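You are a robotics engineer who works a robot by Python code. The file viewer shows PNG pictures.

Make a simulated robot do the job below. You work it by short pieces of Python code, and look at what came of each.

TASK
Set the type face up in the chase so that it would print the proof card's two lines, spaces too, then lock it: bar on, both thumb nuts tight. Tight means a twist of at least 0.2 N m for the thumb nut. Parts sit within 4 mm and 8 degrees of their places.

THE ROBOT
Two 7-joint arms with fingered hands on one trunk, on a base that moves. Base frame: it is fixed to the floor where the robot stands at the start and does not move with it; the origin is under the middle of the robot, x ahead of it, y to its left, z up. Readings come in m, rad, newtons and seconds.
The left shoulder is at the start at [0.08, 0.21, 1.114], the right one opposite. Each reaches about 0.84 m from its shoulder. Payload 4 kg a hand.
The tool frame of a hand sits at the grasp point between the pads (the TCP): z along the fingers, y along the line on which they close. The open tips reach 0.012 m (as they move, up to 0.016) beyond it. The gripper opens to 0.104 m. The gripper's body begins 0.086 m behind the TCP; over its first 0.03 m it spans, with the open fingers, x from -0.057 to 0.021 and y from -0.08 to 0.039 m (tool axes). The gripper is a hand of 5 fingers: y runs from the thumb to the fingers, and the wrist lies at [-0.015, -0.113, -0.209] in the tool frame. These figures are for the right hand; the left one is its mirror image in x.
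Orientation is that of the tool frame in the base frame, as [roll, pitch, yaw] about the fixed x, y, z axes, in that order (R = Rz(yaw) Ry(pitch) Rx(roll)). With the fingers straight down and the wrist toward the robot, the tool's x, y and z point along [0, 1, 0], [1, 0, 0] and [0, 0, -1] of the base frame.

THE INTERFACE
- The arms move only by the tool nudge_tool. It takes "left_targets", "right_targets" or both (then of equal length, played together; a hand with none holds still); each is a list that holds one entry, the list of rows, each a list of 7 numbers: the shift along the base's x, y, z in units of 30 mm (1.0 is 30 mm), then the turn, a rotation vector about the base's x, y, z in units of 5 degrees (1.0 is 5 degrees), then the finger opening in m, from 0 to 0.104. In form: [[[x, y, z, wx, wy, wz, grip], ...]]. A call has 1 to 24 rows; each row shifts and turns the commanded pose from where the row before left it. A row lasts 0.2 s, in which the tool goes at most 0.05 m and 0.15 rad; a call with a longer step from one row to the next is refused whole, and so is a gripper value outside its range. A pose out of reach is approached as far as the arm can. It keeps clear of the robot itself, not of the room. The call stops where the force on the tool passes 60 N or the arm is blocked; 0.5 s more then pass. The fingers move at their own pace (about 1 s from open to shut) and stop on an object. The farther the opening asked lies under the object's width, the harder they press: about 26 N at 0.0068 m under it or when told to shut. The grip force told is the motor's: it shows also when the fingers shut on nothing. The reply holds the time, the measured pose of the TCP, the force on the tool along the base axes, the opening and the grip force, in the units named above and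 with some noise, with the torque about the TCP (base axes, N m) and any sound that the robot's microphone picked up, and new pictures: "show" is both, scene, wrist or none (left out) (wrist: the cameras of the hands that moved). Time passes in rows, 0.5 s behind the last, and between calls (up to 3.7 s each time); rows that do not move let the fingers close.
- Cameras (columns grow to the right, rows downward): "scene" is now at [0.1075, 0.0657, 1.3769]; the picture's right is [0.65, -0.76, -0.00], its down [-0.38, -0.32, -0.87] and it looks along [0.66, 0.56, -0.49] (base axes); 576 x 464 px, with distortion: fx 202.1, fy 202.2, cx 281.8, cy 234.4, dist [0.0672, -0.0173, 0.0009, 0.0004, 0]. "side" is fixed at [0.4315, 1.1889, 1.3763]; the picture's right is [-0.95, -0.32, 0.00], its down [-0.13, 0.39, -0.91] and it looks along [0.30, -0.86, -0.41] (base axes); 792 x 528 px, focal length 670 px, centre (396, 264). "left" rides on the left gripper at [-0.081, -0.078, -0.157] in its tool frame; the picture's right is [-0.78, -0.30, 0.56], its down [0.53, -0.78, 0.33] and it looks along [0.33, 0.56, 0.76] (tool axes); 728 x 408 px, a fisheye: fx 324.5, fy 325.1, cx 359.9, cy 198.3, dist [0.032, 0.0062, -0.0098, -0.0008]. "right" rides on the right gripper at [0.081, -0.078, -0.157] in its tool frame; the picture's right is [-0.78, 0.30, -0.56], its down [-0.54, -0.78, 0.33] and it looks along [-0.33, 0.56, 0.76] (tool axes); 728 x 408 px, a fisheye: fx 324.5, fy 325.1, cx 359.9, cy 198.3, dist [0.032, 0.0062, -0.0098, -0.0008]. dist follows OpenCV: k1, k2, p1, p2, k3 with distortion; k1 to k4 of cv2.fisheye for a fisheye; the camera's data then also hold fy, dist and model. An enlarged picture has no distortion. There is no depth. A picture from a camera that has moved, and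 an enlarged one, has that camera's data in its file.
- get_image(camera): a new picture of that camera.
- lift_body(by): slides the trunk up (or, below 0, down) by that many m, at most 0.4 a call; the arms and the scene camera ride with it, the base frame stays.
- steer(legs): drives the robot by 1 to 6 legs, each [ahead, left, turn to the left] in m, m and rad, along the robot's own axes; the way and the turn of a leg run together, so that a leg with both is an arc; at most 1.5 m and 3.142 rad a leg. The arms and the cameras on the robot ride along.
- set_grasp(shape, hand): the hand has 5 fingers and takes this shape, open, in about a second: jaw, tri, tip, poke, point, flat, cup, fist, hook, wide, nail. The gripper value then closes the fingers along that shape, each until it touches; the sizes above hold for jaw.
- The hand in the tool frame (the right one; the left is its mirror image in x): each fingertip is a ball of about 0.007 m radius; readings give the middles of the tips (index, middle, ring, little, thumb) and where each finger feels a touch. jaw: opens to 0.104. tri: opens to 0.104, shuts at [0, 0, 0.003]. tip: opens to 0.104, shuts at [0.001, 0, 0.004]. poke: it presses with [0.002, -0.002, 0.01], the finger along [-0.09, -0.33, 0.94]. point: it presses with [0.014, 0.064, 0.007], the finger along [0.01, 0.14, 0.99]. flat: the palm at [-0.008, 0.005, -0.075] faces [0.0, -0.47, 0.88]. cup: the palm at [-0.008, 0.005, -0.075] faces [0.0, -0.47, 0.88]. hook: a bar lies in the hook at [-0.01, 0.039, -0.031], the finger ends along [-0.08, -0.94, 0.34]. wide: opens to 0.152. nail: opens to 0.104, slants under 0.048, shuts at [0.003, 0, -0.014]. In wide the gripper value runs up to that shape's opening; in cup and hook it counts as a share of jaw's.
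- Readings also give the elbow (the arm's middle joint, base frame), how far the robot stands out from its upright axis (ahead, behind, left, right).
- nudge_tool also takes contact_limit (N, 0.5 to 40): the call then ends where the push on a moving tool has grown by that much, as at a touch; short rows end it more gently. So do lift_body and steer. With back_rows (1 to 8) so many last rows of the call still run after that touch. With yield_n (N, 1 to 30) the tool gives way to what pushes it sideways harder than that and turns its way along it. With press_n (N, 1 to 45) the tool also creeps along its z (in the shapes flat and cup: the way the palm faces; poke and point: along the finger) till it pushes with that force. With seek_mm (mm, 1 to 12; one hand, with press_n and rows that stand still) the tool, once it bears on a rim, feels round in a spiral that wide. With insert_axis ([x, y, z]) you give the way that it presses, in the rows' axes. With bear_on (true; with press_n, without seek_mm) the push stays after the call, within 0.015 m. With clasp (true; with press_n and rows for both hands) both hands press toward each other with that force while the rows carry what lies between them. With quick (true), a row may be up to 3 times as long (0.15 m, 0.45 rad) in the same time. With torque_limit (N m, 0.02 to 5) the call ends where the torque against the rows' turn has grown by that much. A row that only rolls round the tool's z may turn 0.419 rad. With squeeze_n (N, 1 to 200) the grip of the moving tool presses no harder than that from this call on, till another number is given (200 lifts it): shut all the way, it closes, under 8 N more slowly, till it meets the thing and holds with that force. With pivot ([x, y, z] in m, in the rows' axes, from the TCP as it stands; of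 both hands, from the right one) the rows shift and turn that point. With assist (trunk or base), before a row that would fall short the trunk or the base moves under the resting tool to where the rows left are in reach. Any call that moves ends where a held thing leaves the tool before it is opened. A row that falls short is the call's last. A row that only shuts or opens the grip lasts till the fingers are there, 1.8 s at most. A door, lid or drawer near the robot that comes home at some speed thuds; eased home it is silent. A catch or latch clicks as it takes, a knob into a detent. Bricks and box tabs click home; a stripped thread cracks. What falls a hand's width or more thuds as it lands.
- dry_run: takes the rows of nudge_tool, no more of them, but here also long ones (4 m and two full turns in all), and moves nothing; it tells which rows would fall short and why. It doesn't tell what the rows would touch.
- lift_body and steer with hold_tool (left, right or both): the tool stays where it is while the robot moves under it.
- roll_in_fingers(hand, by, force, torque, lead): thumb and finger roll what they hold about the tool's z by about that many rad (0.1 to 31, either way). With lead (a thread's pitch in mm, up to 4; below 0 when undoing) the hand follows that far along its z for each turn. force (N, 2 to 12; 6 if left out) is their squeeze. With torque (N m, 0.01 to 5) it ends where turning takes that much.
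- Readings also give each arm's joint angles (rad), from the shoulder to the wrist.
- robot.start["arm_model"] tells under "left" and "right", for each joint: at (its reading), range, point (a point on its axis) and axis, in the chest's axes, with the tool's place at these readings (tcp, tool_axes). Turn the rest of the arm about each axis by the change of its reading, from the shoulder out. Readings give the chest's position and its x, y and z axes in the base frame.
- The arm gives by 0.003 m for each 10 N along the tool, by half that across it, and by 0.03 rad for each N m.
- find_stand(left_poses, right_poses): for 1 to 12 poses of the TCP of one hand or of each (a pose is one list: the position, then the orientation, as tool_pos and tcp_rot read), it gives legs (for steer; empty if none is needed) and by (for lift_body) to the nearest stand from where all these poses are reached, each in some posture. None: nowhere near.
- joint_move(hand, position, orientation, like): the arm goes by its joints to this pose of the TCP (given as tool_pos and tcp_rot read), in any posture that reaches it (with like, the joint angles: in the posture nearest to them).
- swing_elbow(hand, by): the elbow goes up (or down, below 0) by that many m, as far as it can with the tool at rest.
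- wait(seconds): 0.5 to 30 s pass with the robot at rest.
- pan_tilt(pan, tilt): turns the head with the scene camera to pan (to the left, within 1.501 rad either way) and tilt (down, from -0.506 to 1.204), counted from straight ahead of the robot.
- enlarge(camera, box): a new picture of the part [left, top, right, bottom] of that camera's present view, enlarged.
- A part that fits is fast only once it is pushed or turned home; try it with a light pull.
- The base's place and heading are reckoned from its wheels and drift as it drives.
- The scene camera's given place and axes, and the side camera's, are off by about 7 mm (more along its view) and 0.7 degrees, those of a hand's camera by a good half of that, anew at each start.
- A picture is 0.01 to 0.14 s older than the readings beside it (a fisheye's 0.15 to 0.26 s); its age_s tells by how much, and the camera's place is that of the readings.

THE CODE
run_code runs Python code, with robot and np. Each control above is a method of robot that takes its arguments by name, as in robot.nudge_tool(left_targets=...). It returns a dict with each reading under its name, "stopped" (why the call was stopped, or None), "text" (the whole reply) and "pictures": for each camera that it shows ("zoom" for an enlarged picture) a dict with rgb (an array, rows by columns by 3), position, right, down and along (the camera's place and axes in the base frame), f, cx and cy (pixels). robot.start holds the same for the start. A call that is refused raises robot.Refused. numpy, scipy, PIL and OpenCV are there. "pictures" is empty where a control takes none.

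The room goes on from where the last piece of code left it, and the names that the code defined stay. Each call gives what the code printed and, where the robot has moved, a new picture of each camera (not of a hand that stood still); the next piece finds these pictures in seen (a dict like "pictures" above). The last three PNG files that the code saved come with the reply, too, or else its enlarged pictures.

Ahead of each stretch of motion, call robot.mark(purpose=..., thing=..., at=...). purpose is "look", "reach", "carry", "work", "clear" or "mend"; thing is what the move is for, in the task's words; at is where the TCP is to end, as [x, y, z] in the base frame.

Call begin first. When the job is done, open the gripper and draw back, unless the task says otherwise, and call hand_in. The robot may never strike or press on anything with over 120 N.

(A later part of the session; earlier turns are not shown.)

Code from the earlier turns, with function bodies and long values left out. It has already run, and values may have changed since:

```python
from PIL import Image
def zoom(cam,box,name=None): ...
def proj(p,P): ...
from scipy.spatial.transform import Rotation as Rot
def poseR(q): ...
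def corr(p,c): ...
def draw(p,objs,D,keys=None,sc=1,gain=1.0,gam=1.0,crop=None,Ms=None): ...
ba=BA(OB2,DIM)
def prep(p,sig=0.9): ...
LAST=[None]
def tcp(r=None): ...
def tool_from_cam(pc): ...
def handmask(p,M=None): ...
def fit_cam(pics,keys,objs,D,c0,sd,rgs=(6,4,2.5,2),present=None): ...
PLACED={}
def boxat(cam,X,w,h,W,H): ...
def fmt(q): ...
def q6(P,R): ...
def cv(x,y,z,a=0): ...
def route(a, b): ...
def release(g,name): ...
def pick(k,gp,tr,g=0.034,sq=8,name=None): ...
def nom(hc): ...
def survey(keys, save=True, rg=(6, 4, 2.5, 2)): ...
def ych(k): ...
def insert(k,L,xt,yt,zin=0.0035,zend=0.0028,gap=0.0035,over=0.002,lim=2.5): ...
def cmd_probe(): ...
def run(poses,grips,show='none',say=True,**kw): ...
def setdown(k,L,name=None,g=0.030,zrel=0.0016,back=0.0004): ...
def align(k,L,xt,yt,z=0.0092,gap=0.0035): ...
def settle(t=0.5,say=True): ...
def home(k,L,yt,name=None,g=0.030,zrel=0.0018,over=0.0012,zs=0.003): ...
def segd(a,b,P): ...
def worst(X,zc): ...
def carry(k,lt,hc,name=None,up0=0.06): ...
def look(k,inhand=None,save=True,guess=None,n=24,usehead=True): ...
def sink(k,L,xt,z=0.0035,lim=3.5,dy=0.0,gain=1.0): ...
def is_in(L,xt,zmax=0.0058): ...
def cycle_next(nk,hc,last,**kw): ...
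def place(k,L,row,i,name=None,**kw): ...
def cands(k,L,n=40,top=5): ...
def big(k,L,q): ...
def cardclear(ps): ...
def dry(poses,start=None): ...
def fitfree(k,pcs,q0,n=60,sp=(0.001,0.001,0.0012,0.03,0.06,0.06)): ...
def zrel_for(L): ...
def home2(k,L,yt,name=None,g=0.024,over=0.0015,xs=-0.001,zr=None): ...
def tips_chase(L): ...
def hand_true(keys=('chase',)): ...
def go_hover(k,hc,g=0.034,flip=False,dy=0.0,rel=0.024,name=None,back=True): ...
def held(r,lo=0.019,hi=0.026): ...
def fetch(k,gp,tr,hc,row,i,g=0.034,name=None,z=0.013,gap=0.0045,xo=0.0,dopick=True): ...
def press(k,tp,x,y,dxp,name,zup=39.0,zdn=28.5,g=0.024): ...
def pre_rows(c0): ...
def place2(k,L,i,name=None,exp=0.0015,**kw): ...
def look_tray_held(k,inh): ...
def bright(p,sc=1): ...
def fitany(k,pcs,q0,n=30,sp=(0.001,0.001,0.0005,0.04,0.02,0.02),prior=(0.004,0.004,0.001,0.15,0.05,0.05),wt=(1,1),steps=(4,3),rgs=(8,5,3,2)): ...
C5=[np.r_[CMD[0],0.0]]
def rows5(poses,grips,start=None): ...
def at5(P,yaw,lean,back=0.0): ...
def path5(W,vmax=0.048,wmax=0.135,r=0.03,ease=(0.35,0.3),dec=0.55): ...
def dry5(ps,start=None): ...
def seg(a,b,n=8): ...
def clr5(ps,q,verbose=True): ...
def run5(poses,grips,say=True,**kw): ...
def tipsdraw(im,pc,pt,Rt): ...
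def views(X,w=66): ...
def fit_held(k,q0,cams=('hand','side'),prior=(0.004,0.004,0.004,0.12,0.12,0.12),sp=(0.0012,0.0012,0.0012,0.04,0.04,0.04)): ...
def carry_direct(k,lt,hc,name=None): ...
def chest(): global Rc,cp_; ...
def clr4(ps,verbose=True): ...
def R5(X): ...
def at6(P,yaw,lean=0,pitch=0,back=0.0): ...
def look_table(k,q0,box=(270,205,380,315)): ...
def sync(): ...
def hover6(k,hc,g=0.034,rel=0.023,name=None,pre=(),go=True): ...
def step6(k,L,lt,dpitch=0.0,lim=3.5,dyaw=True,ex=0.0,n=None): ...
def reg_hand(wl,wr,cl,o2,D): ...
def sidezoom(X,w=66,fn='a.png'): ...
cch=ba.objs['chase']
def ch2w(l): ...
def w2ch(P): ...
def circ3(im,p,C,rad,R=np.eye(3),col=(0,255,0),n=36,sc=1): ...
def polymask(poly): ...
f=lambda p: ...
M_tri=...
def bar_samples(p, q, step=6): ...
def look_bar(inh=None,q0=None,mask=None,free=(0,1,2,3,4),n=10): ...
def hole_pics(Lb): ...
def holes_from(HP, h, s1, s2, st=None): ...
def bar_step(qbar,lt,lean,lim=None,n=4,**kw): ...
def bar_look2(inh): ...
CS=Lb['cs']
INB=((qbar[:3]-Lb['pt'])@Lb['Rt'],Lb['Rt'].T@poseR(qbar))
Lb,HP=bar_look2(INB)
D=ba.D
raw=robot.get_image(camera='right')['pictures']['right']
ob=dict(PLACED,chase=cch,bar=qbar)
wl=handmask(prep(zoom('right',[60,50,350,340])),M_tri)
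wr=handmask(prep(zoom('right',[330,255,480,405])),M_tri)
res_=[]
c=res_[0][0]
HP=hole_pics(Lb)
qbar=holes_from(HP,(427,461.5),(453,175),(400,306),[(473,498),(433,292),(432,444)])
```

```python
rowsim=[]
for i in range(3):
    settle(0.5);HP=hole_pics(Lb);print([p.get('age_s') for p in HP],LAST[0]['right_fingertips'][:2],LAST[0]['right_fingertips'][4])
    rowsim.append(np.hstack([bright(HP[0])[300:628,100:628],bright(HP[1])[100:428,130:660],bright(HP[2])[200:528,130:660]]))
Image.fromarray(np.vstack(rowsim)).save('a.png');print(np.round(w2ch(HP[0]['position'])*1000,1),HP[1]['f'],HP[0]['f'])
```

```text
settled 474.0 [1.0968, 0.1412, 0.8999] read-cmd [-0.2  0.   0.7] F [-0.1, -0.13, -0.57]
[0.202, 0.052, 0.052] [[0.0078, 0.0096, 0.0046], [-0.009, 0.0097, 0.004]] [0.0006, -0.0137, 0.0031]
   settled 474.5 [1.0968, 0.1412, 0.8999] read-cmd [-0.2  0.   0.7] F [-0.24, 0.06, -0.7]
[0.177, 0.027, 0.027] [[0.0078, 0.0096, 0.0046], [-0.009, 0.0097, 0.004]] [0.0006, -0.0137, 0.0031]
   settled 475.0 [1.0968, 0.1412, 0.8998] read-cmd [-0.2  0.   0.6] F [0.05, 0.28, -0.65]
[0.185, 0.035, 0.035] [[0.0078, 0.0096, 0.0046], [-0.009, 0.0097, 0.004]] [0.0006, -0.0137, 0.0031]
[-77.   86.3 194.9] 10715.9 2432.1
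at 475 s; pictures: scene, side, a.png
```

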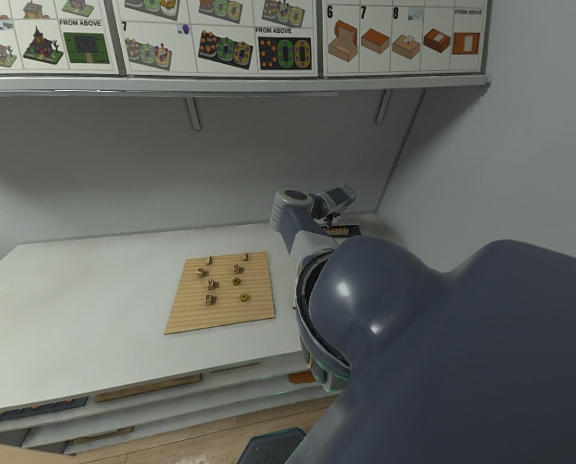

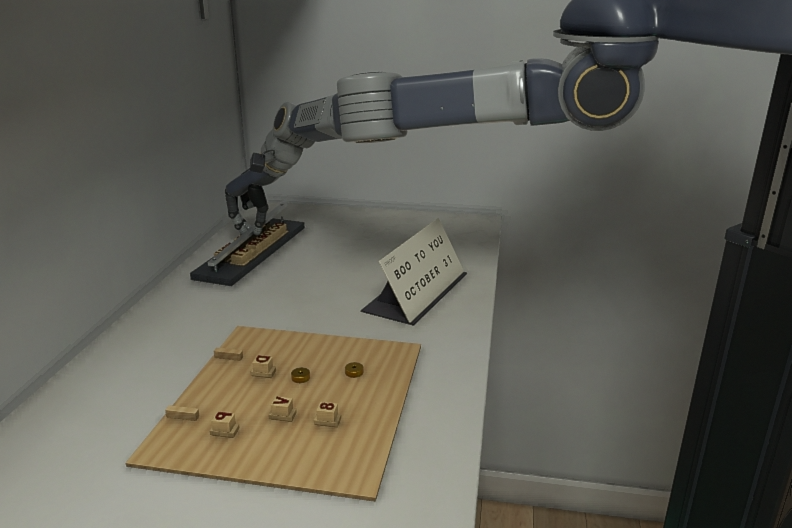

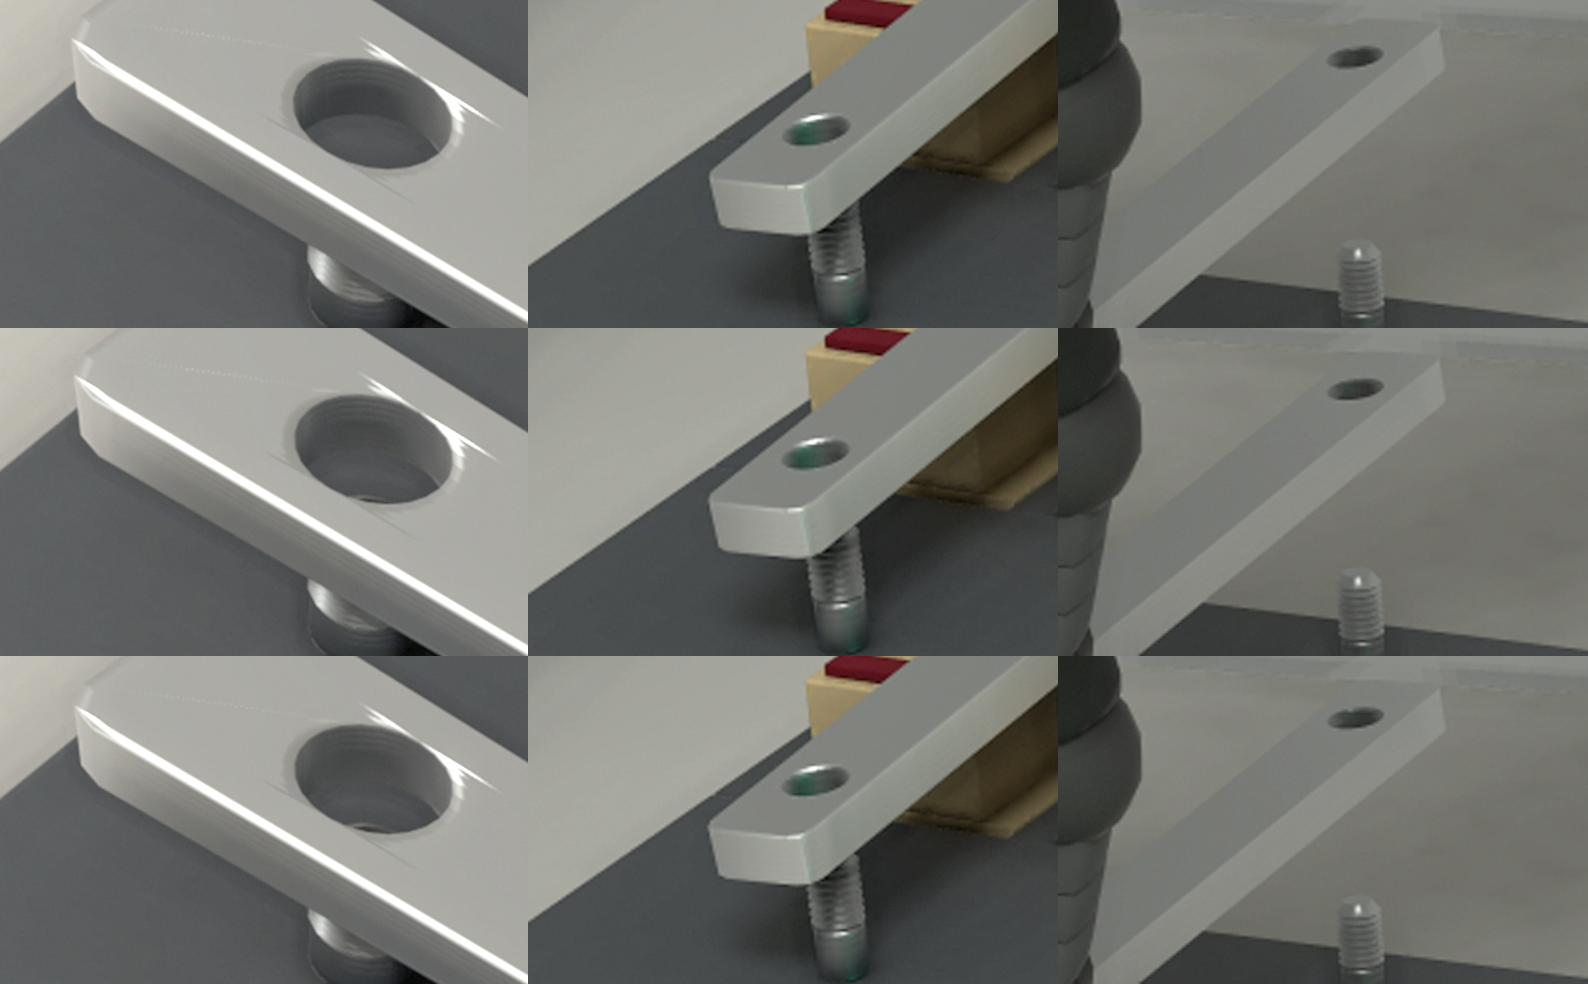

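```python
qbar=holes_from(HP,(474,423),(417,225),(428,262),[None,(433,292),(432,444)]);print('in hand',np.round((qbar[:3]-Lb['pt'])@Lb['Rt']*1000,1),np.round(np.degrees(Rot.from_matrix(poseR(qbar)@(Lb['Rt']@INB[1]).T).as_rotvec()),2))
print(tips_chase(Lb))
```

```text
stud offset px [ 0.6 -1. ]
  stud offset px [ 6.1 -0.5]
  res [ 0.03 -0.11  0.07  0.03  0.    0.    0.  ]
  bar x -0.84 y 0.72 z 34.34  rot [-3.92  0.02 -0.57] | underside at holes [  0.46 130.4   25.44] [  -2.14 -128.97   43.23]
in hand [ 1.  -2.2  7.5] [ 0.35  0.34 -0.46]
[[ 11.0738   7.584   36.7763]
 [-12.3072   0.774   38.7594]]
at 475 s; pictures: none, as the robot has not moved
```

```python
INB=((qbar[:3]-Lb['pt'])@Lb['Rt'],Lb['Rt'].T@poseR(qbar))
bar_step(qbar,[-0.0001,0.0003,0.0297],-4.5,lim=2.5,n=6);settle(0.7)
def reg_bar(ob):
    raw=robot.get_image(camera='right')['pictures']['right']
    wl=handmask(prep(zoom('right',[60,50,350,340])),M_tri);wr=handmask(prep(zoom('right',[330,255,480,405])),M_tri);res_=[]
    for t in range(6):
        c=ba.cam['hand'].copy();c[:3]+=np.random.RandomState(t).randn(3)*0.0012*(t>0)
        res_.append(fit_cam([wl,wr],['chase','1','3','R','U','O6'],ob,ba.D,c,[0.002]*3+[0.003]*3,rgs=(9,6,4,2.5,2)))
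    res_.sort(key=lambda a:-a[1]['inl']*a[1]['n']);c=res_[0][0];pt,Rt=tool_from_cam(corr(raw,c));print(res_[0][1],'tcp',np.round(w2ch(pt)*1000,2),'reading',np.round(w2ch(LAST[0]['right_tool_pos'])*1000,2))
    return raw,c,pt,Rt,wl,wr
def bar_look2(inh):
    pt,Rt=tcp();pt=pt+[0.0004,-0.0005,0.0016];q=q6(pt+Rt@inh[0],Rt@inh[1])
    raw,c,pt,Rt,wl,wr=reg_bar(dict(PLACED,chase=cch,bar=q));q=q6(pt+Rt@inh[0],Rt@inh[1]);print('predicted',fmt(q))
    L=dict(q=q,pt=pt,Rt=Rt,raw=raw,c=c,cs=CS);HP=hole_pics(L)
    Image.fromarray(np.hstack([bright(HP[0])[100:628,100:628],bright(HP[1])[:,130:660],bright(HP[2])[:,130:660]])).save('a.png');Image.fromarray(np.hstack([bright(wl),bright(wr)])).save('b.png');return L,HP
Lb,HP=bar_look2(INB)
```

```text
move [ 0.75 -0.39 -4.64] [ 0.57 -0.58  0.  ]
t 477.1 stop stopped in row 6 (right hand): the force on the tool changed by as much as was asked; the commanded pose now lies on the row's line, as far along as the tool got tcp [1.0976 0.1396 0.8966] yaw 1.65 tilt [-4.42  0.13] F [0.1, 1.1, 0.1] w 0.007 gf 3.7 elb [0.76 0.32 1.19] q [ 0.83  1.41  1.79  0.75 -1.16 -0.79 -0.93] ch 1.2291
   > right_touch: [[0.0087, 0.0051, 0.0048], [-0.0089, 0.0051, 0.004], -, -, [-0.0005, -0.0077, 0.0029]]
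   > right joints allow a turn about the tool's z of: [1.222, -0.698]
   > stopped in row 6 (right hand): the force on the tool changed by as much as was asked; the commanded pose now lies on the row's line, as far along as the tool got
   stopped stopped in row 6 (right hand): the force on the tool changed by as much as was asked; the commanded pose now lies on the row's line, as far along as the tool got [-0.0003 -0.0007  0.0007]
   settled 477.6 [1.0977, 0.1396, 0.8966] read-cmd [ 0.2 -0.4  1.4] F [0.05, 0.27, 0.08]
[[0.0092, 0.0054, 0.0052], [-0.0088, 0.005, 0.004], None, None, [-0.0001, -0.0075, 0.0032]]
   settled 478.3 [1.0977, 0.1396, 0.8966] read-cmd [ 0.2 -0.4  1.4] F [-0.04, -0.32, -0.14]
{'n': 611, 'inl': 0.85, 'med': 0.24} tcp [ 2.31 -0.03 38.  ] reading [ 1.86 -0.89 37.04]
predicted x 0.06 y 0.37 z 30.44  rot [-4.5   0.15 -0.04]
at 478 s; pictures: scene, right, side, a.png, b.png
```

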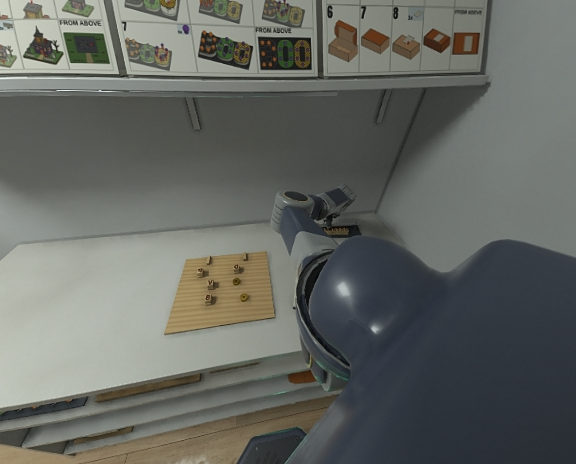

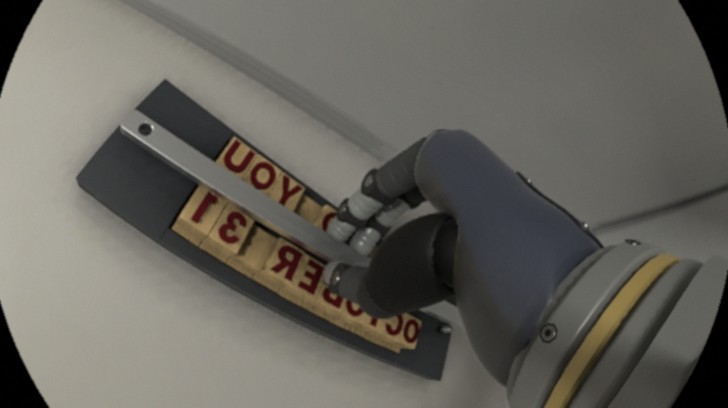

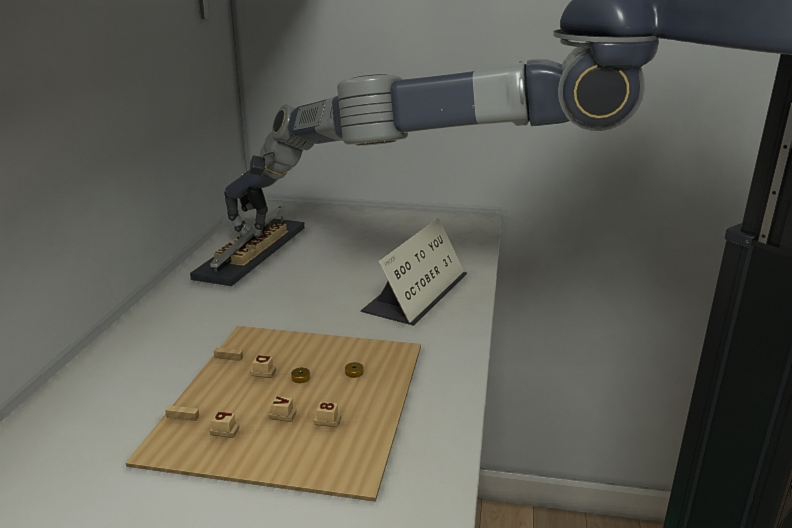

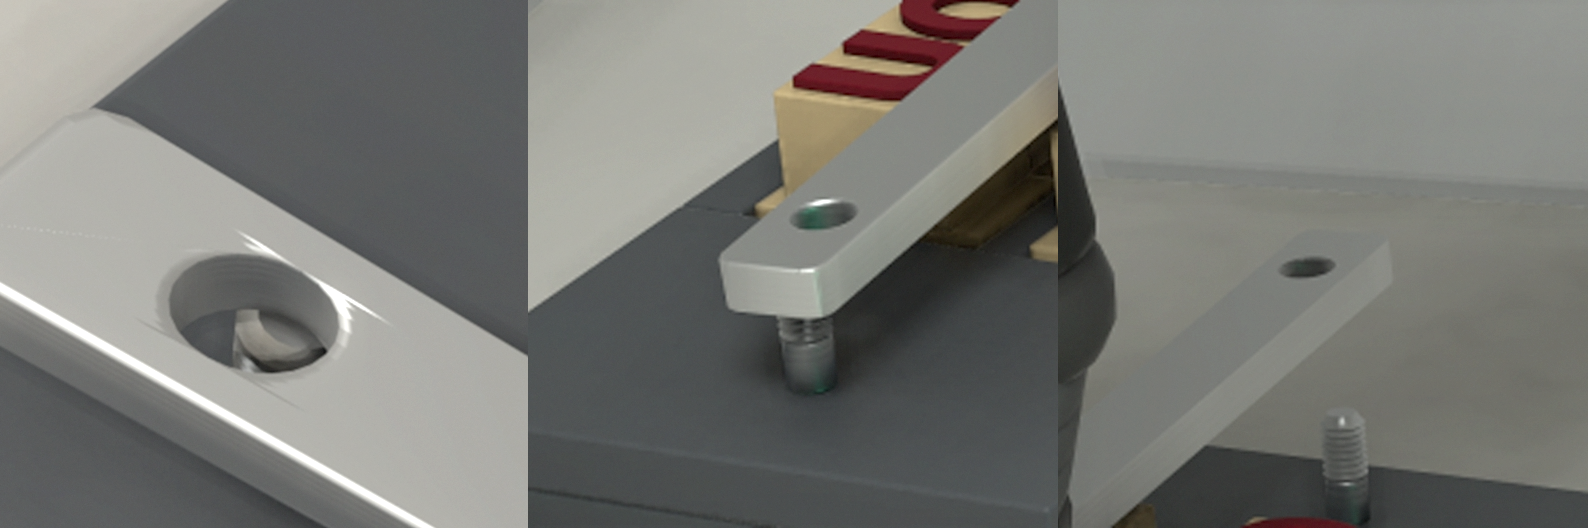

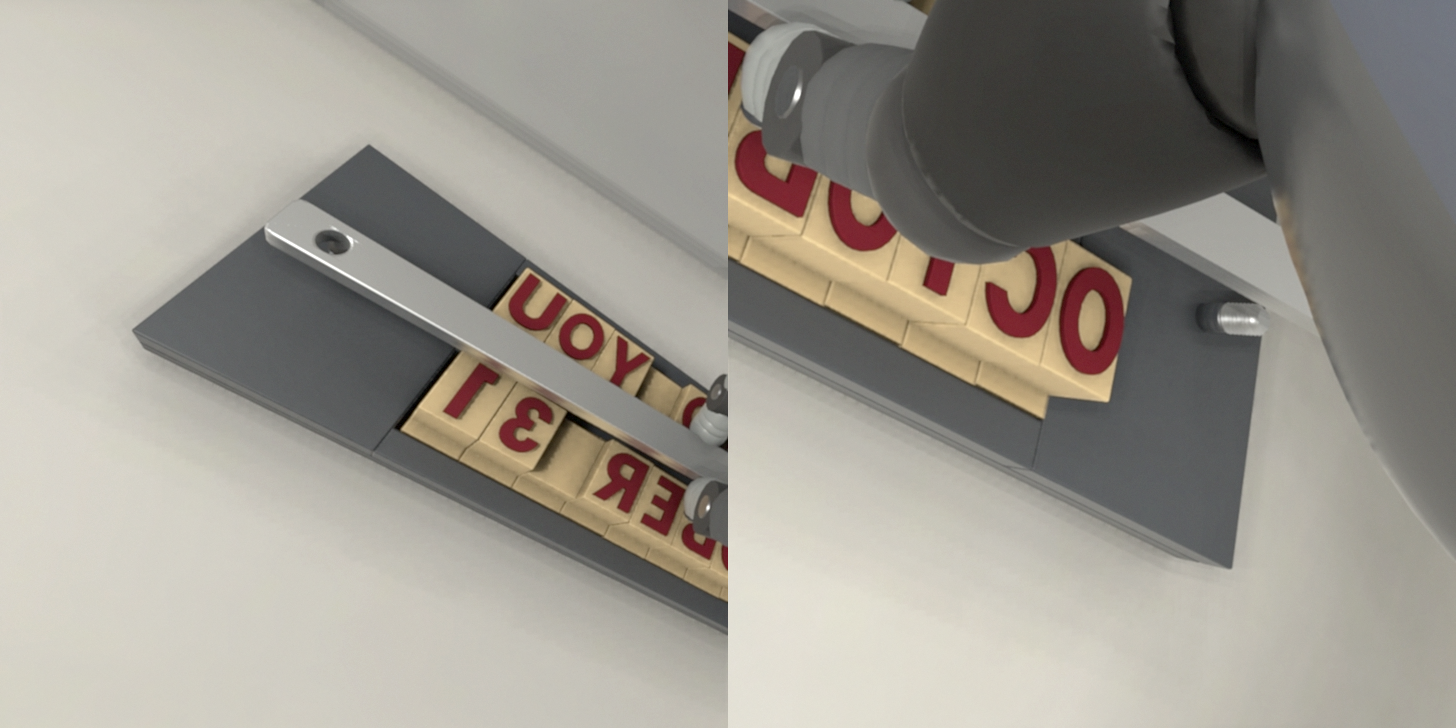

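```python
e1=np.array([0.6,-1.0]);st1=proj(HP[1],ch2w([0,0.13,0.0229]))[0]+e1
qbar=holes_from(HP,(354.5,413.5),(426,214),(379,267),[None,st1,(415,412)]);print('in hand',np.round((qbar[:3]-Lb['pt'])@Lb['Rt']*1000,1),np.round(np.degrees(Rot.from_matrix(poseR(qbar)@(Lb['Rt']@INB[1]).T).as_rotvec()),2))
im=bright(HP[0]).copy()
for z,rad in((0.0229,0.0018),(0.0215,0.003)): circ3(im,HP[0],ch2w([0,0.13,z]),rad,col=(255,0,0))
Ph=qbar[:3]+poseR(qbar)@[0,0.13,0];circ3(im,HP[0],Ph,0.0036,poseR(qbar),col=(0,200,255));circ3(im,HP[0],Ph+poseR(qbar)[:,2]*0.00595,0.0036,poseR(qbar))
Image.fromarray(im[200:628,150:600]).save('a.png')
```

```text
stud offset px [ 0.6 -1. ]
  stud offset px [ 5.1 -0.5]
  res [-0.05  0.17 -0.12 -0.05  0.    0.    0.  ]
  bar x -0.32 y 0.10 z 30.22  rot [-3.07 -0.04  1.65] | underside at holes [ -4.07 129.86  23.26] [   3.43 -129.66   37.19]
in hand [ 0.7 -2.6  7.7] [ 1.43 -0.08  1.7 ]
at 478 s; pictures: a.png
```

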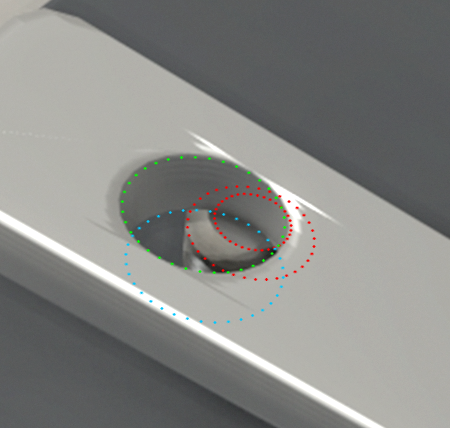

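```python
c0=C5[0].copy();d=np.r_[cv(0.2,0,-0.2,-1.5),0,0]
robot.mark(purpose='carry',thing='bar onto the studs',at=[float(x) for x in (c0+d)[:3]])
r=run5([c0+d*t for t in(0.15,0.4,0.65,0.88,1)],0.0);settle(1.0);print(LAST[0].get('right_touch'),LAST[0]['right_fingertips'])
Lb,HP=bar_look2(INB)
```

```text
t 479.5 stop None tcp [1.0969 0.1401 0.8963] yaw 0.42 tilt [-4.41 -0.18] F [0.0, -0.2, -0.9] w 0.0069 gf 3.8 elb [0.76 0.32 1.19] q [ 0.82  1.41  1.79  0.76 -1.16 -0.78 -0.91] ch 1.2292
   > right_touch: [[0.0072, 0.0041, 0.0041], [-0.0089, 0.0048, 0.0041], -, -, [0.0001, -0.0091, 0.0033]]
   > right joints allow a turn about the tool's z of: [1.222, -0.698]
   settled 480.5 [1.0968, 0.1399, 0.8962] read-cmd [-0.9 -0.1  1.2] F [-0.02, -0.02, -0.51]
[[0.0081, 0.0051, 0.0046], [-0.0095, 0.0044, 0.0042], None, None, [-0.0004, -0.0084, 0.0024]] [[0.0076, 0.0088, 0.0036], [-0.009, 0.0097, 0.004], [-0.0251, -0.0051, -0.061], [-0.0363, -0.0067, -0.0682], [-0.0004, -0.0146, 0.0031]]
{'n': 620, 'inl': 0.86, 'med': 0.25} tcp [ 2.75 -0.58 38.34] reading [ 0.97 -0.57 36.64]
predicted x 0.51 y -0.12 z 30.78  rot [-4.26  0.16 -1.16]
at 481 s; pictures: scene, side, a.png, b.png
```

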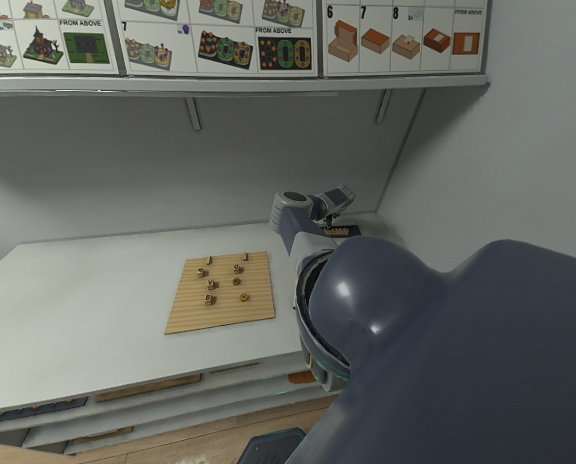

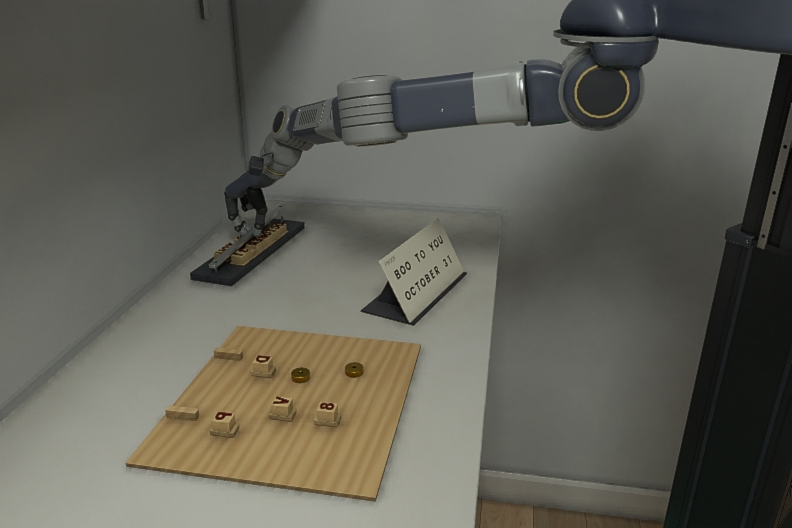

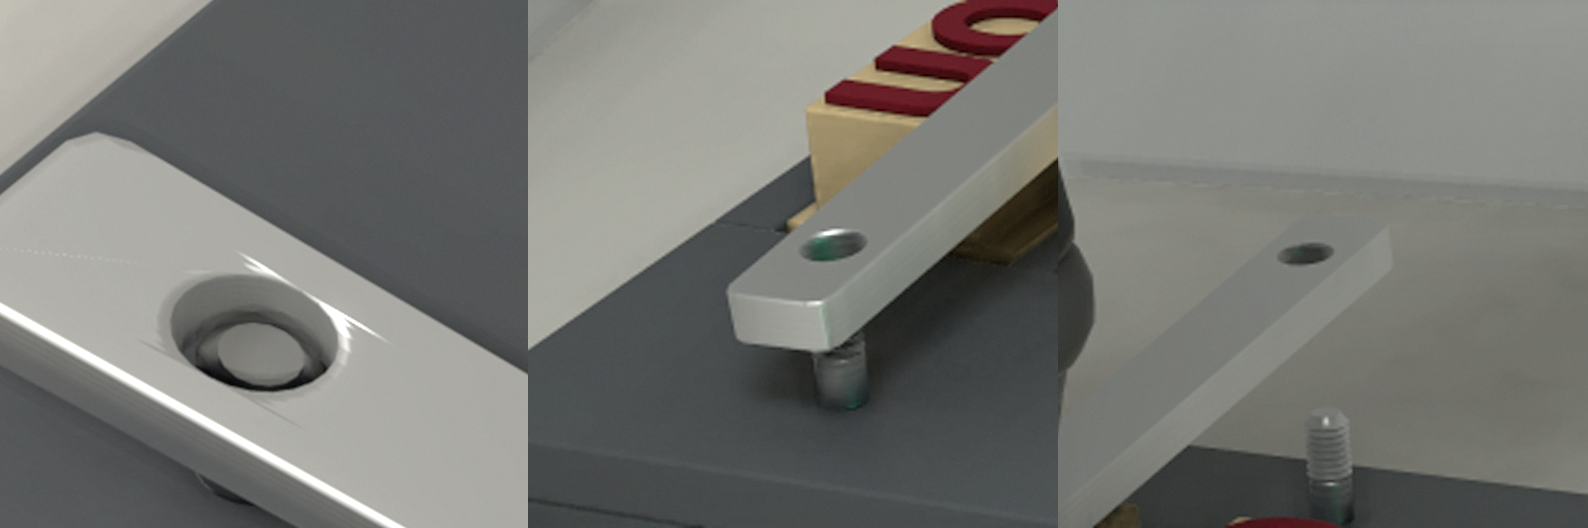

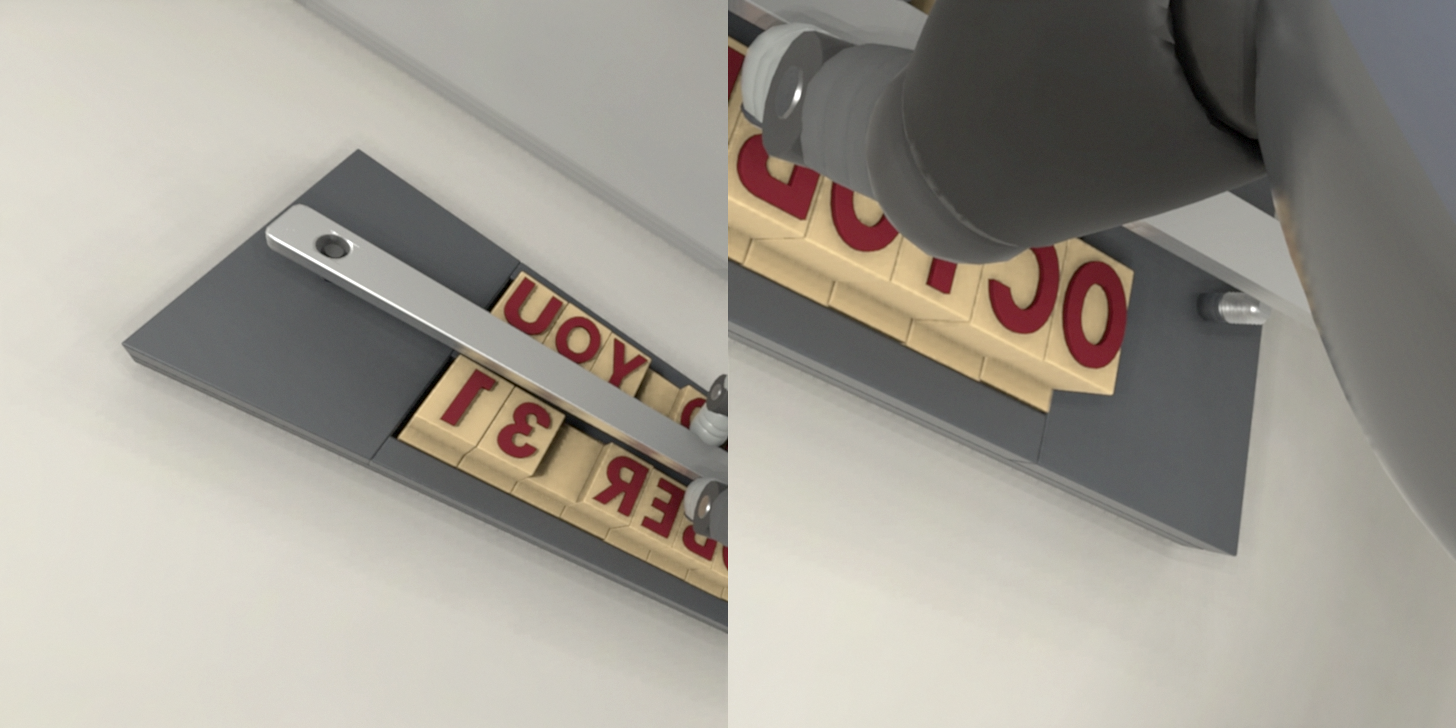

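```python
st1=proj(HP[1],ch2w([0,0.13,0.0229]))[0]+e1
qbar=holes_from(HP,(355.5,432.5),(435,245),(378,254),[(361,454),st1,(399,412)]);print('in hand',np.round((qbar[:3]-Lb['pt'])@Lb['Rt']*1000,1),np.round(np.degrees(Rot.from_matrix(poseR(qbar)@(Lb['Rt']@INB[1]).T).as_rotvec()),2));print(tips_chase(Lb))
p=zoom('side',boxat('side',ch2w([0,0,0.028]),48,32,792,528));Image.fromarray(bright(p)).save('a.png')
```

```text
stud offset px [ 3.4 -2.8]
  stud offset px [ 0.6 -1. ]
  stud offset px [ 5.1 -0.5]
  res [ 0.04 -0.14  0.09  0.04  0.   -0.    0.  ]
  bar x 0.17 y -0.13 z 30.05  rot [-4.06 -0.01  0.4 ] | underside at holes [ -0.74 129.54  20.85] [   1.08 -129.8    39.26]
in hand [ 1.  -2.6  8.2] [ 0.21 -0.11  1.57]
[[ 11.7021   6.5337  34.1665]
 [-11.8647  -0.8912  35.3007]]
at 481 s; pictures: a.png
```

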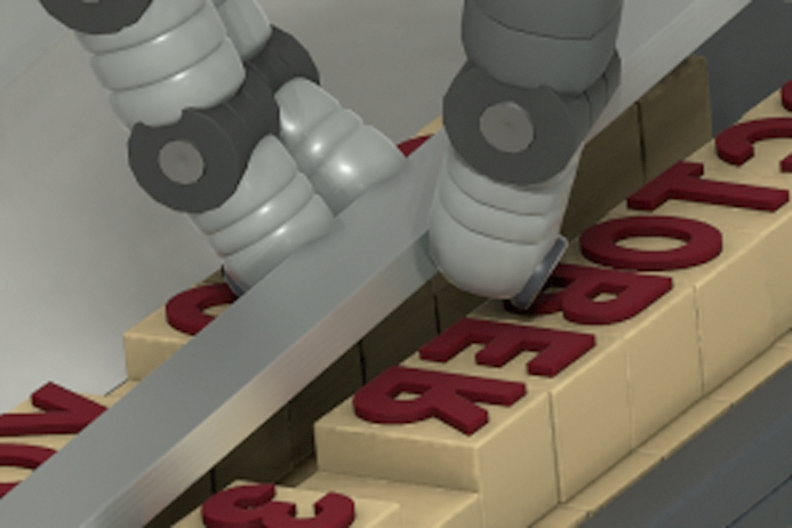

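```python
INB=((qbar[:3]-Lb['pt'])@Lb['Rt'],Lb['Rt'].T@poseR(qbar))
c0=C5[0].copy();d=np.r_[cv(-0.4,0.2,0.4,-0.35),np.radians(-2.0),0]
r=run5([c0+d*t for t in(0.15,0.4,0.65,0.88,1)],0.0);settle(1.0);print(LAST[0].get('right_touch'),LAST[0]['right_fingertips'])
Lb,HP=bar_look2(INB)
```

```text
t 481.6 stop None tcp [1.0968 0.1403 0.8964] yaw 0.07 tilt [-5.96  0.03] F [-0.5, 0.9, 1.9] w 0.0069 gf 3.9 elb [0.76 0.33 1.18] q [ 0.8   1.4   1.78  0.77 -1.18 -0.76 -0.88] ch 1.2292
   > right_touch: [[0.0104, 0.0072, 0.0082], [-0.0088, 0.0049, 0.0041], -, -, [-0.0003, -0.0092, 0.0036]]
   > right joints allow a turn about the tool's z of: [1.222, -0.698]
   settled 482.6 [1.0966, 0.1399, 0.8963] read-cmd [-0.6 -0.3  0.9] F [0.0, 0.69, 1.64]
[[0.0102, 0.0072, 0.0073], [-0.0094, 0.0051, 0.0038], None, None, [0.0003, -0.0098, 0.0032]] [[0.0076, 0.0088, 0.0036], [-0.009, 0.0097, 0.004], [-0.0251, -0.0051, -0.061], [-0.0363, -0.0067, -0.0682], [-0.0004, -0.0146, 0.0031]]
{'n': 642, 'inl': 0.86, 'med': 0.23} tcp [ 2.63 -0.01 38.15] reading [ 0.77 -0.56 36.74]
predicted x 0.07 y 0.19 z 29.85  rot [-5.95 -0.11 -0.13]
at 483 s; pictures: scene, side, a.png, b.png
```

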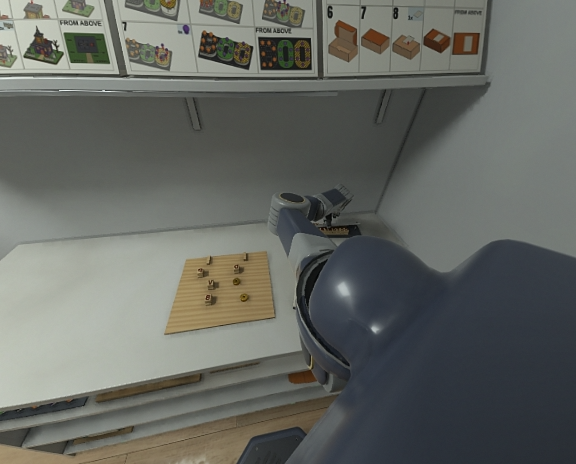

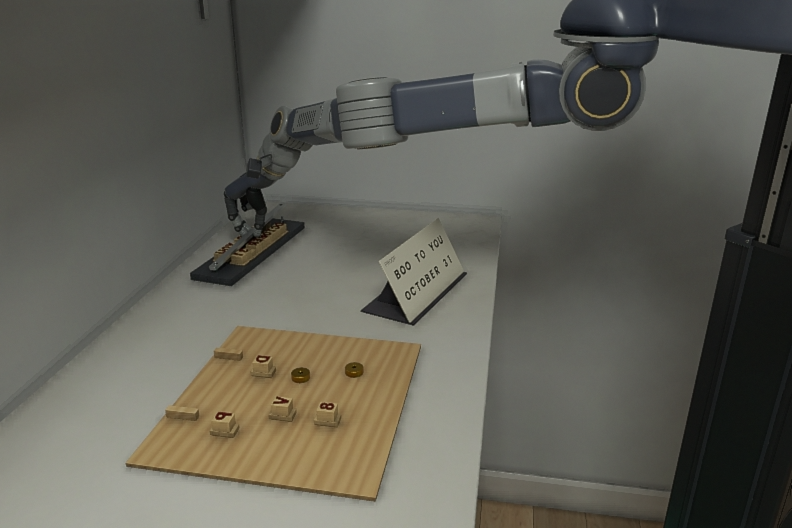

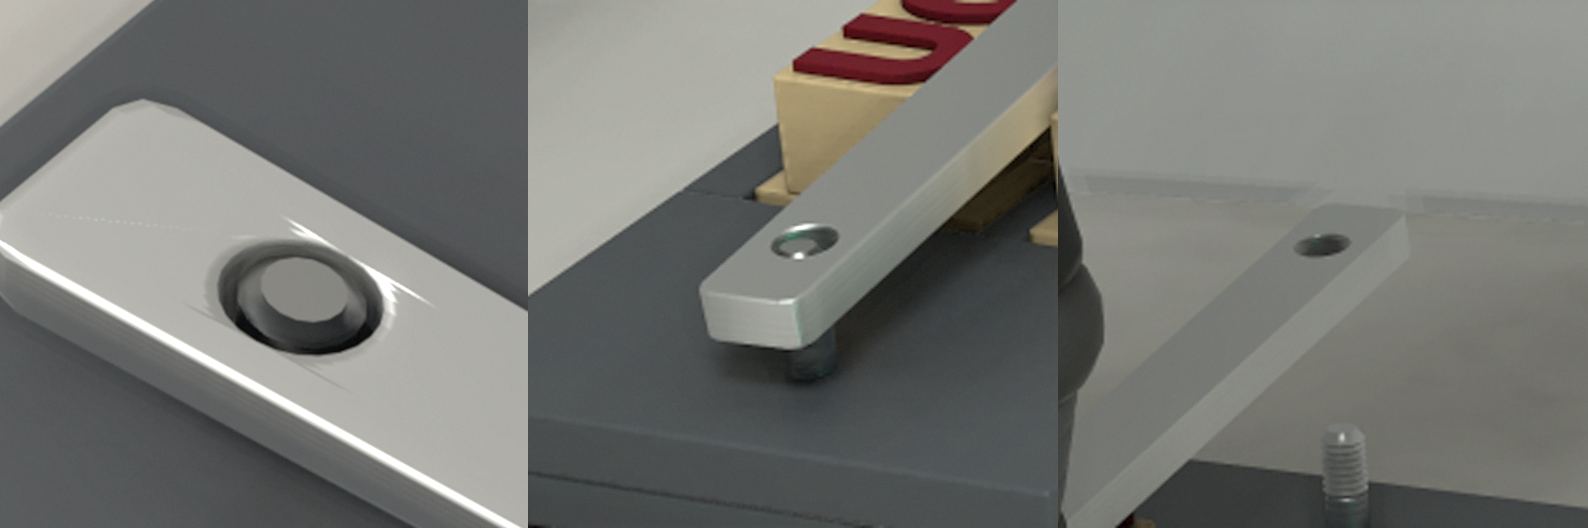

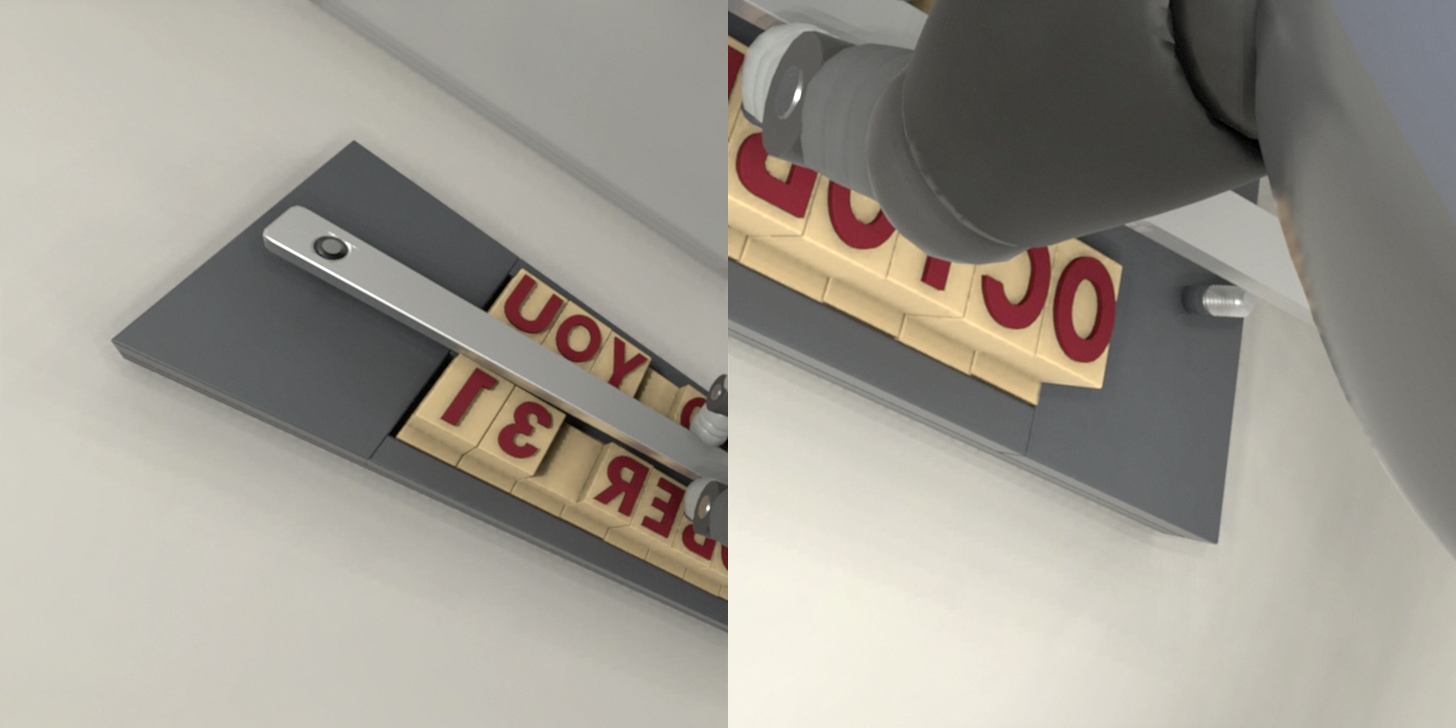

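```python
st1=proj(HP[1],ch2w([0,0.13,0.0229]))[0]+e1
qbar=holes_from(HP,(402,397),(407,242),(394,245),[(404,389),st1,(415,428)]);print('in hand',np.round((qbar[:3]-Lb['pt'])@Lb['Rt']*1000,1))
```

```text
stud offset px [-2.2 -3.2]
  stud offset px [ 0.6 -1. ]
  stud offset px [ 5.1 -0.5]
  res [-0.03  0.11 -0.08 -0.03  0.   -0.    0.  ]
  bar x -0.01 y -0.22 z 30.07  rot [-5.68 -0.01  0.27] | underside at holes [ -0.61 129.14  17.2 ] [   0.6  -129.58   42.94]
in hand [ 0.6 -2.6  8.1]
at 483 s; pictures: none, as the robot has not moved
```

```python
c0=C5[0].copy();d=np.r_[cv(-0.1,0.1,2.0,-0.15),np.radians(-0.5),0]
r=run5([c0+d*t for t in(0.3,0.7,1)],0.0);settle(0.8);print(LAST[0].get('right_touch'))
Lb,HP=bar_look2(INB)
```

```text
t 483.7 stop None tcp [1.0983 0.1396 0.8977] yaw -0.06 tilt [-6.53  0.15] F [1.2, 1.1, -0.7] w 0.0069 gf 4.0 elb [0.76 0.33 1.18] q [ 0.8   1.4   1.77  0.77 -1.18 -0.76 -0.88] ch 1.2292
   > right_touch: [[0.008, 0.0049, 0.0036], [-0.0085, 0.0049, 0.0044], -, -, [0.0, -0.0086, 0.0026]]
   > right joints allow a turn about the tool's z of: [1.222, -0.698]
   settled 484.5 [1.0984, 0.1395, 0.8978] read-cmd [ 1.3 -0.8  0.4] F [0.11, 1.47, -0.37]
[[0.0082, 0.004, 0.0042], [-0.009, 0.0051, 0.0043], None, None, [-0.0002, -0.0083, 0.0029]]
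{'n': 655, 'inl': 0.88, 'med': 0.22} tcp [ 3.24 -0.41 39.45] reading [ 2.56 -1.01 38.24]
predicted x 0.67 y -0.29 z 31.16  rot [-6.48 -0.02 -0.12]
at 485 s; pictures: scene, side, a.png, b.png
```

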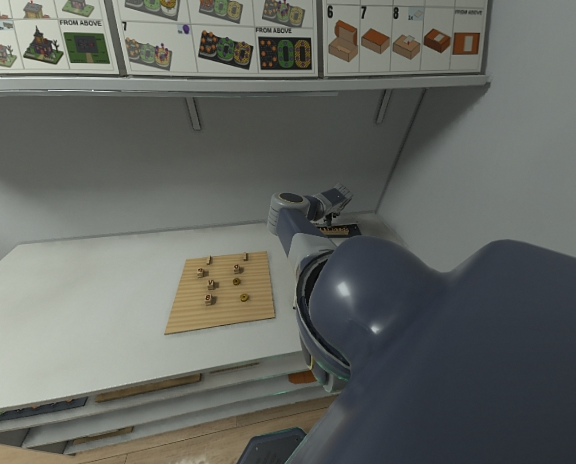

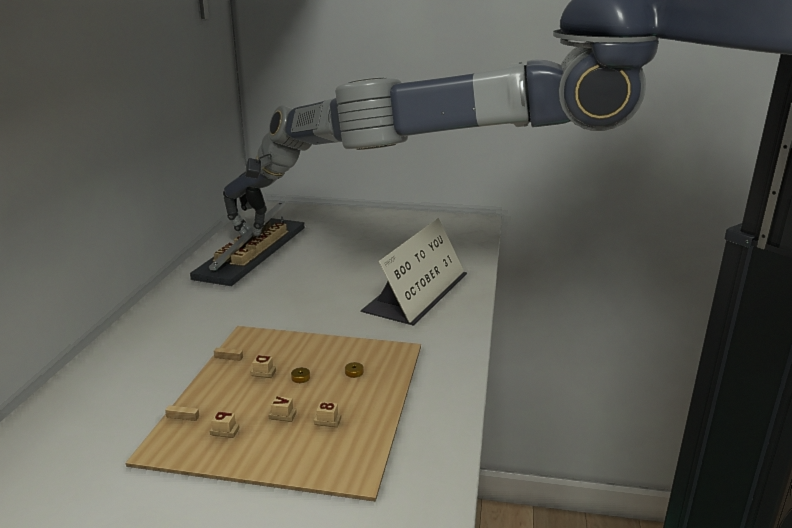

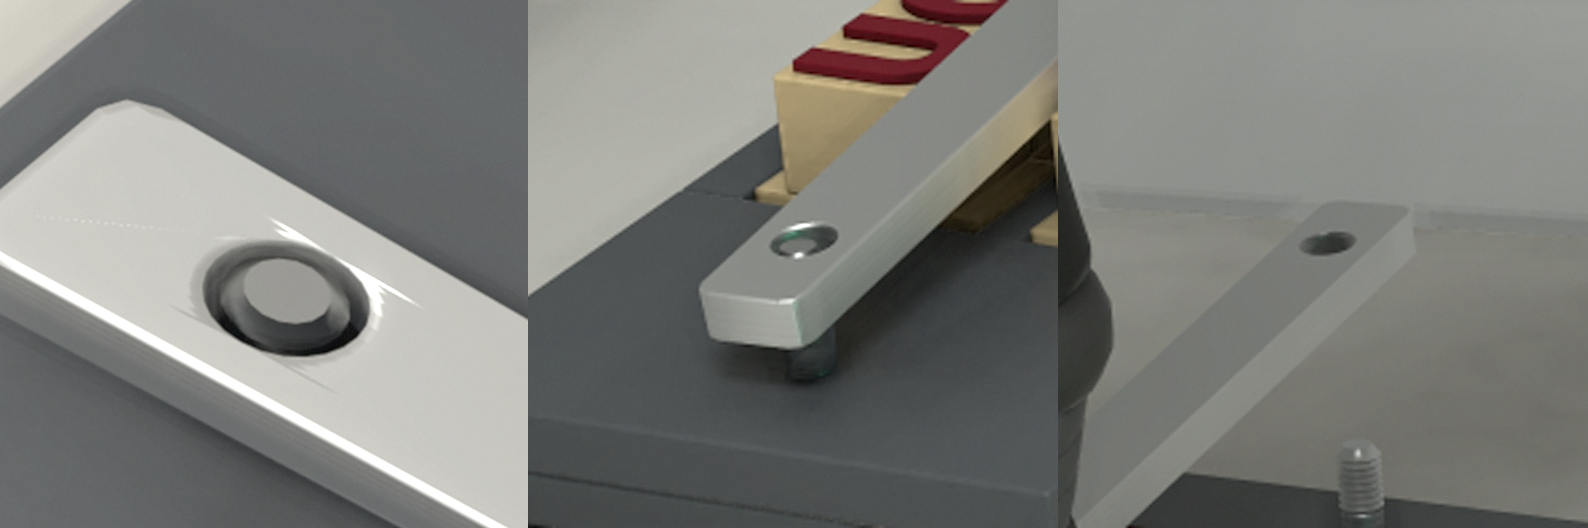

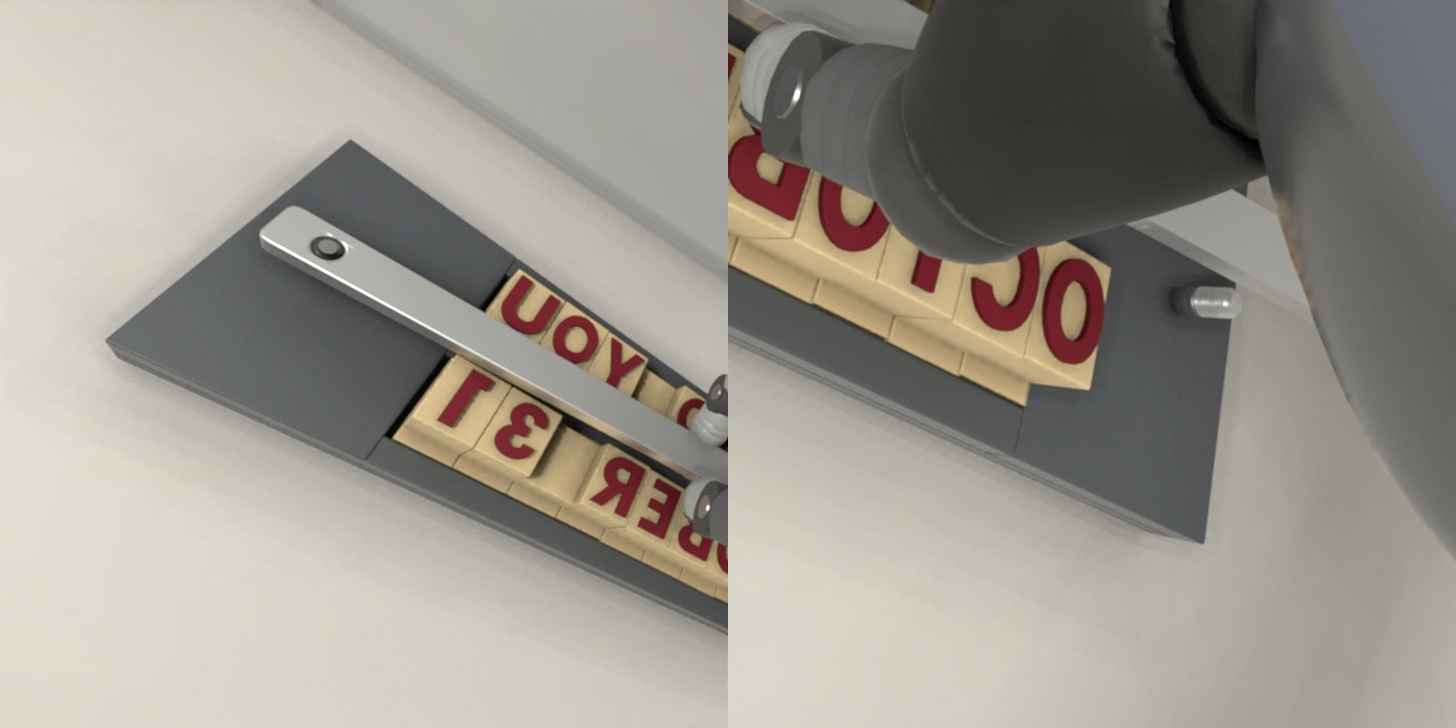

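```python
c0=C5[0].copy();d=np.r_[cv(-0.8,1.0,0.1,-0.1),0,0]
r=run5([c0+d*t for t in(0.5,1)],0.0);settle(0.8);print(LAST[0].get('right_touch'))
Lb,HP=bar_look2(INB)
```

```text
t 485.7 stop None tcp [1.0972 0.1399 0.8974] yaw -0.06 tilt [-6.53  0.15] F [-0.3, -0.2, -0.9] w 0.0069 gf 3.7 elb [0.76 0.34 1.19] q [ 0.79  1.4   1.77  0.78 -1.18 -0.76 -0.88] ch 1.2292
   > right_touch: [[0.008, 0.0036, 0.0041], [-0.0089, 0.0051, 0.004], -, -, [-0.0001, -0.0085, 0.0032]]
   > right joints allow a turn about the tool's z of: [1.222, -0.698]
   settled 486.5 [1.0973, 0.1404, 0.8975] read-cmd [ 1.  -0.9 -0. ] F [-0.11, -0.08, -0.6]
[[0.008, 0.0039, 0.0047], [-0.0094, 0.0051, 0.0039], None, None, [0.0001, -0.0092, 0.0024]]
{'n': 632, 'inl': 0.83, 'med': 0.24} tcp [ 1.91  0.44 39.65] reading [ 1.49 -0.08 37.94]
predicted x -0.66 y 0.56 z 31.36  rot [-6.52 -0.03 -0.15]
at 487 s; pictures: scene, side, a.png, b.png
```

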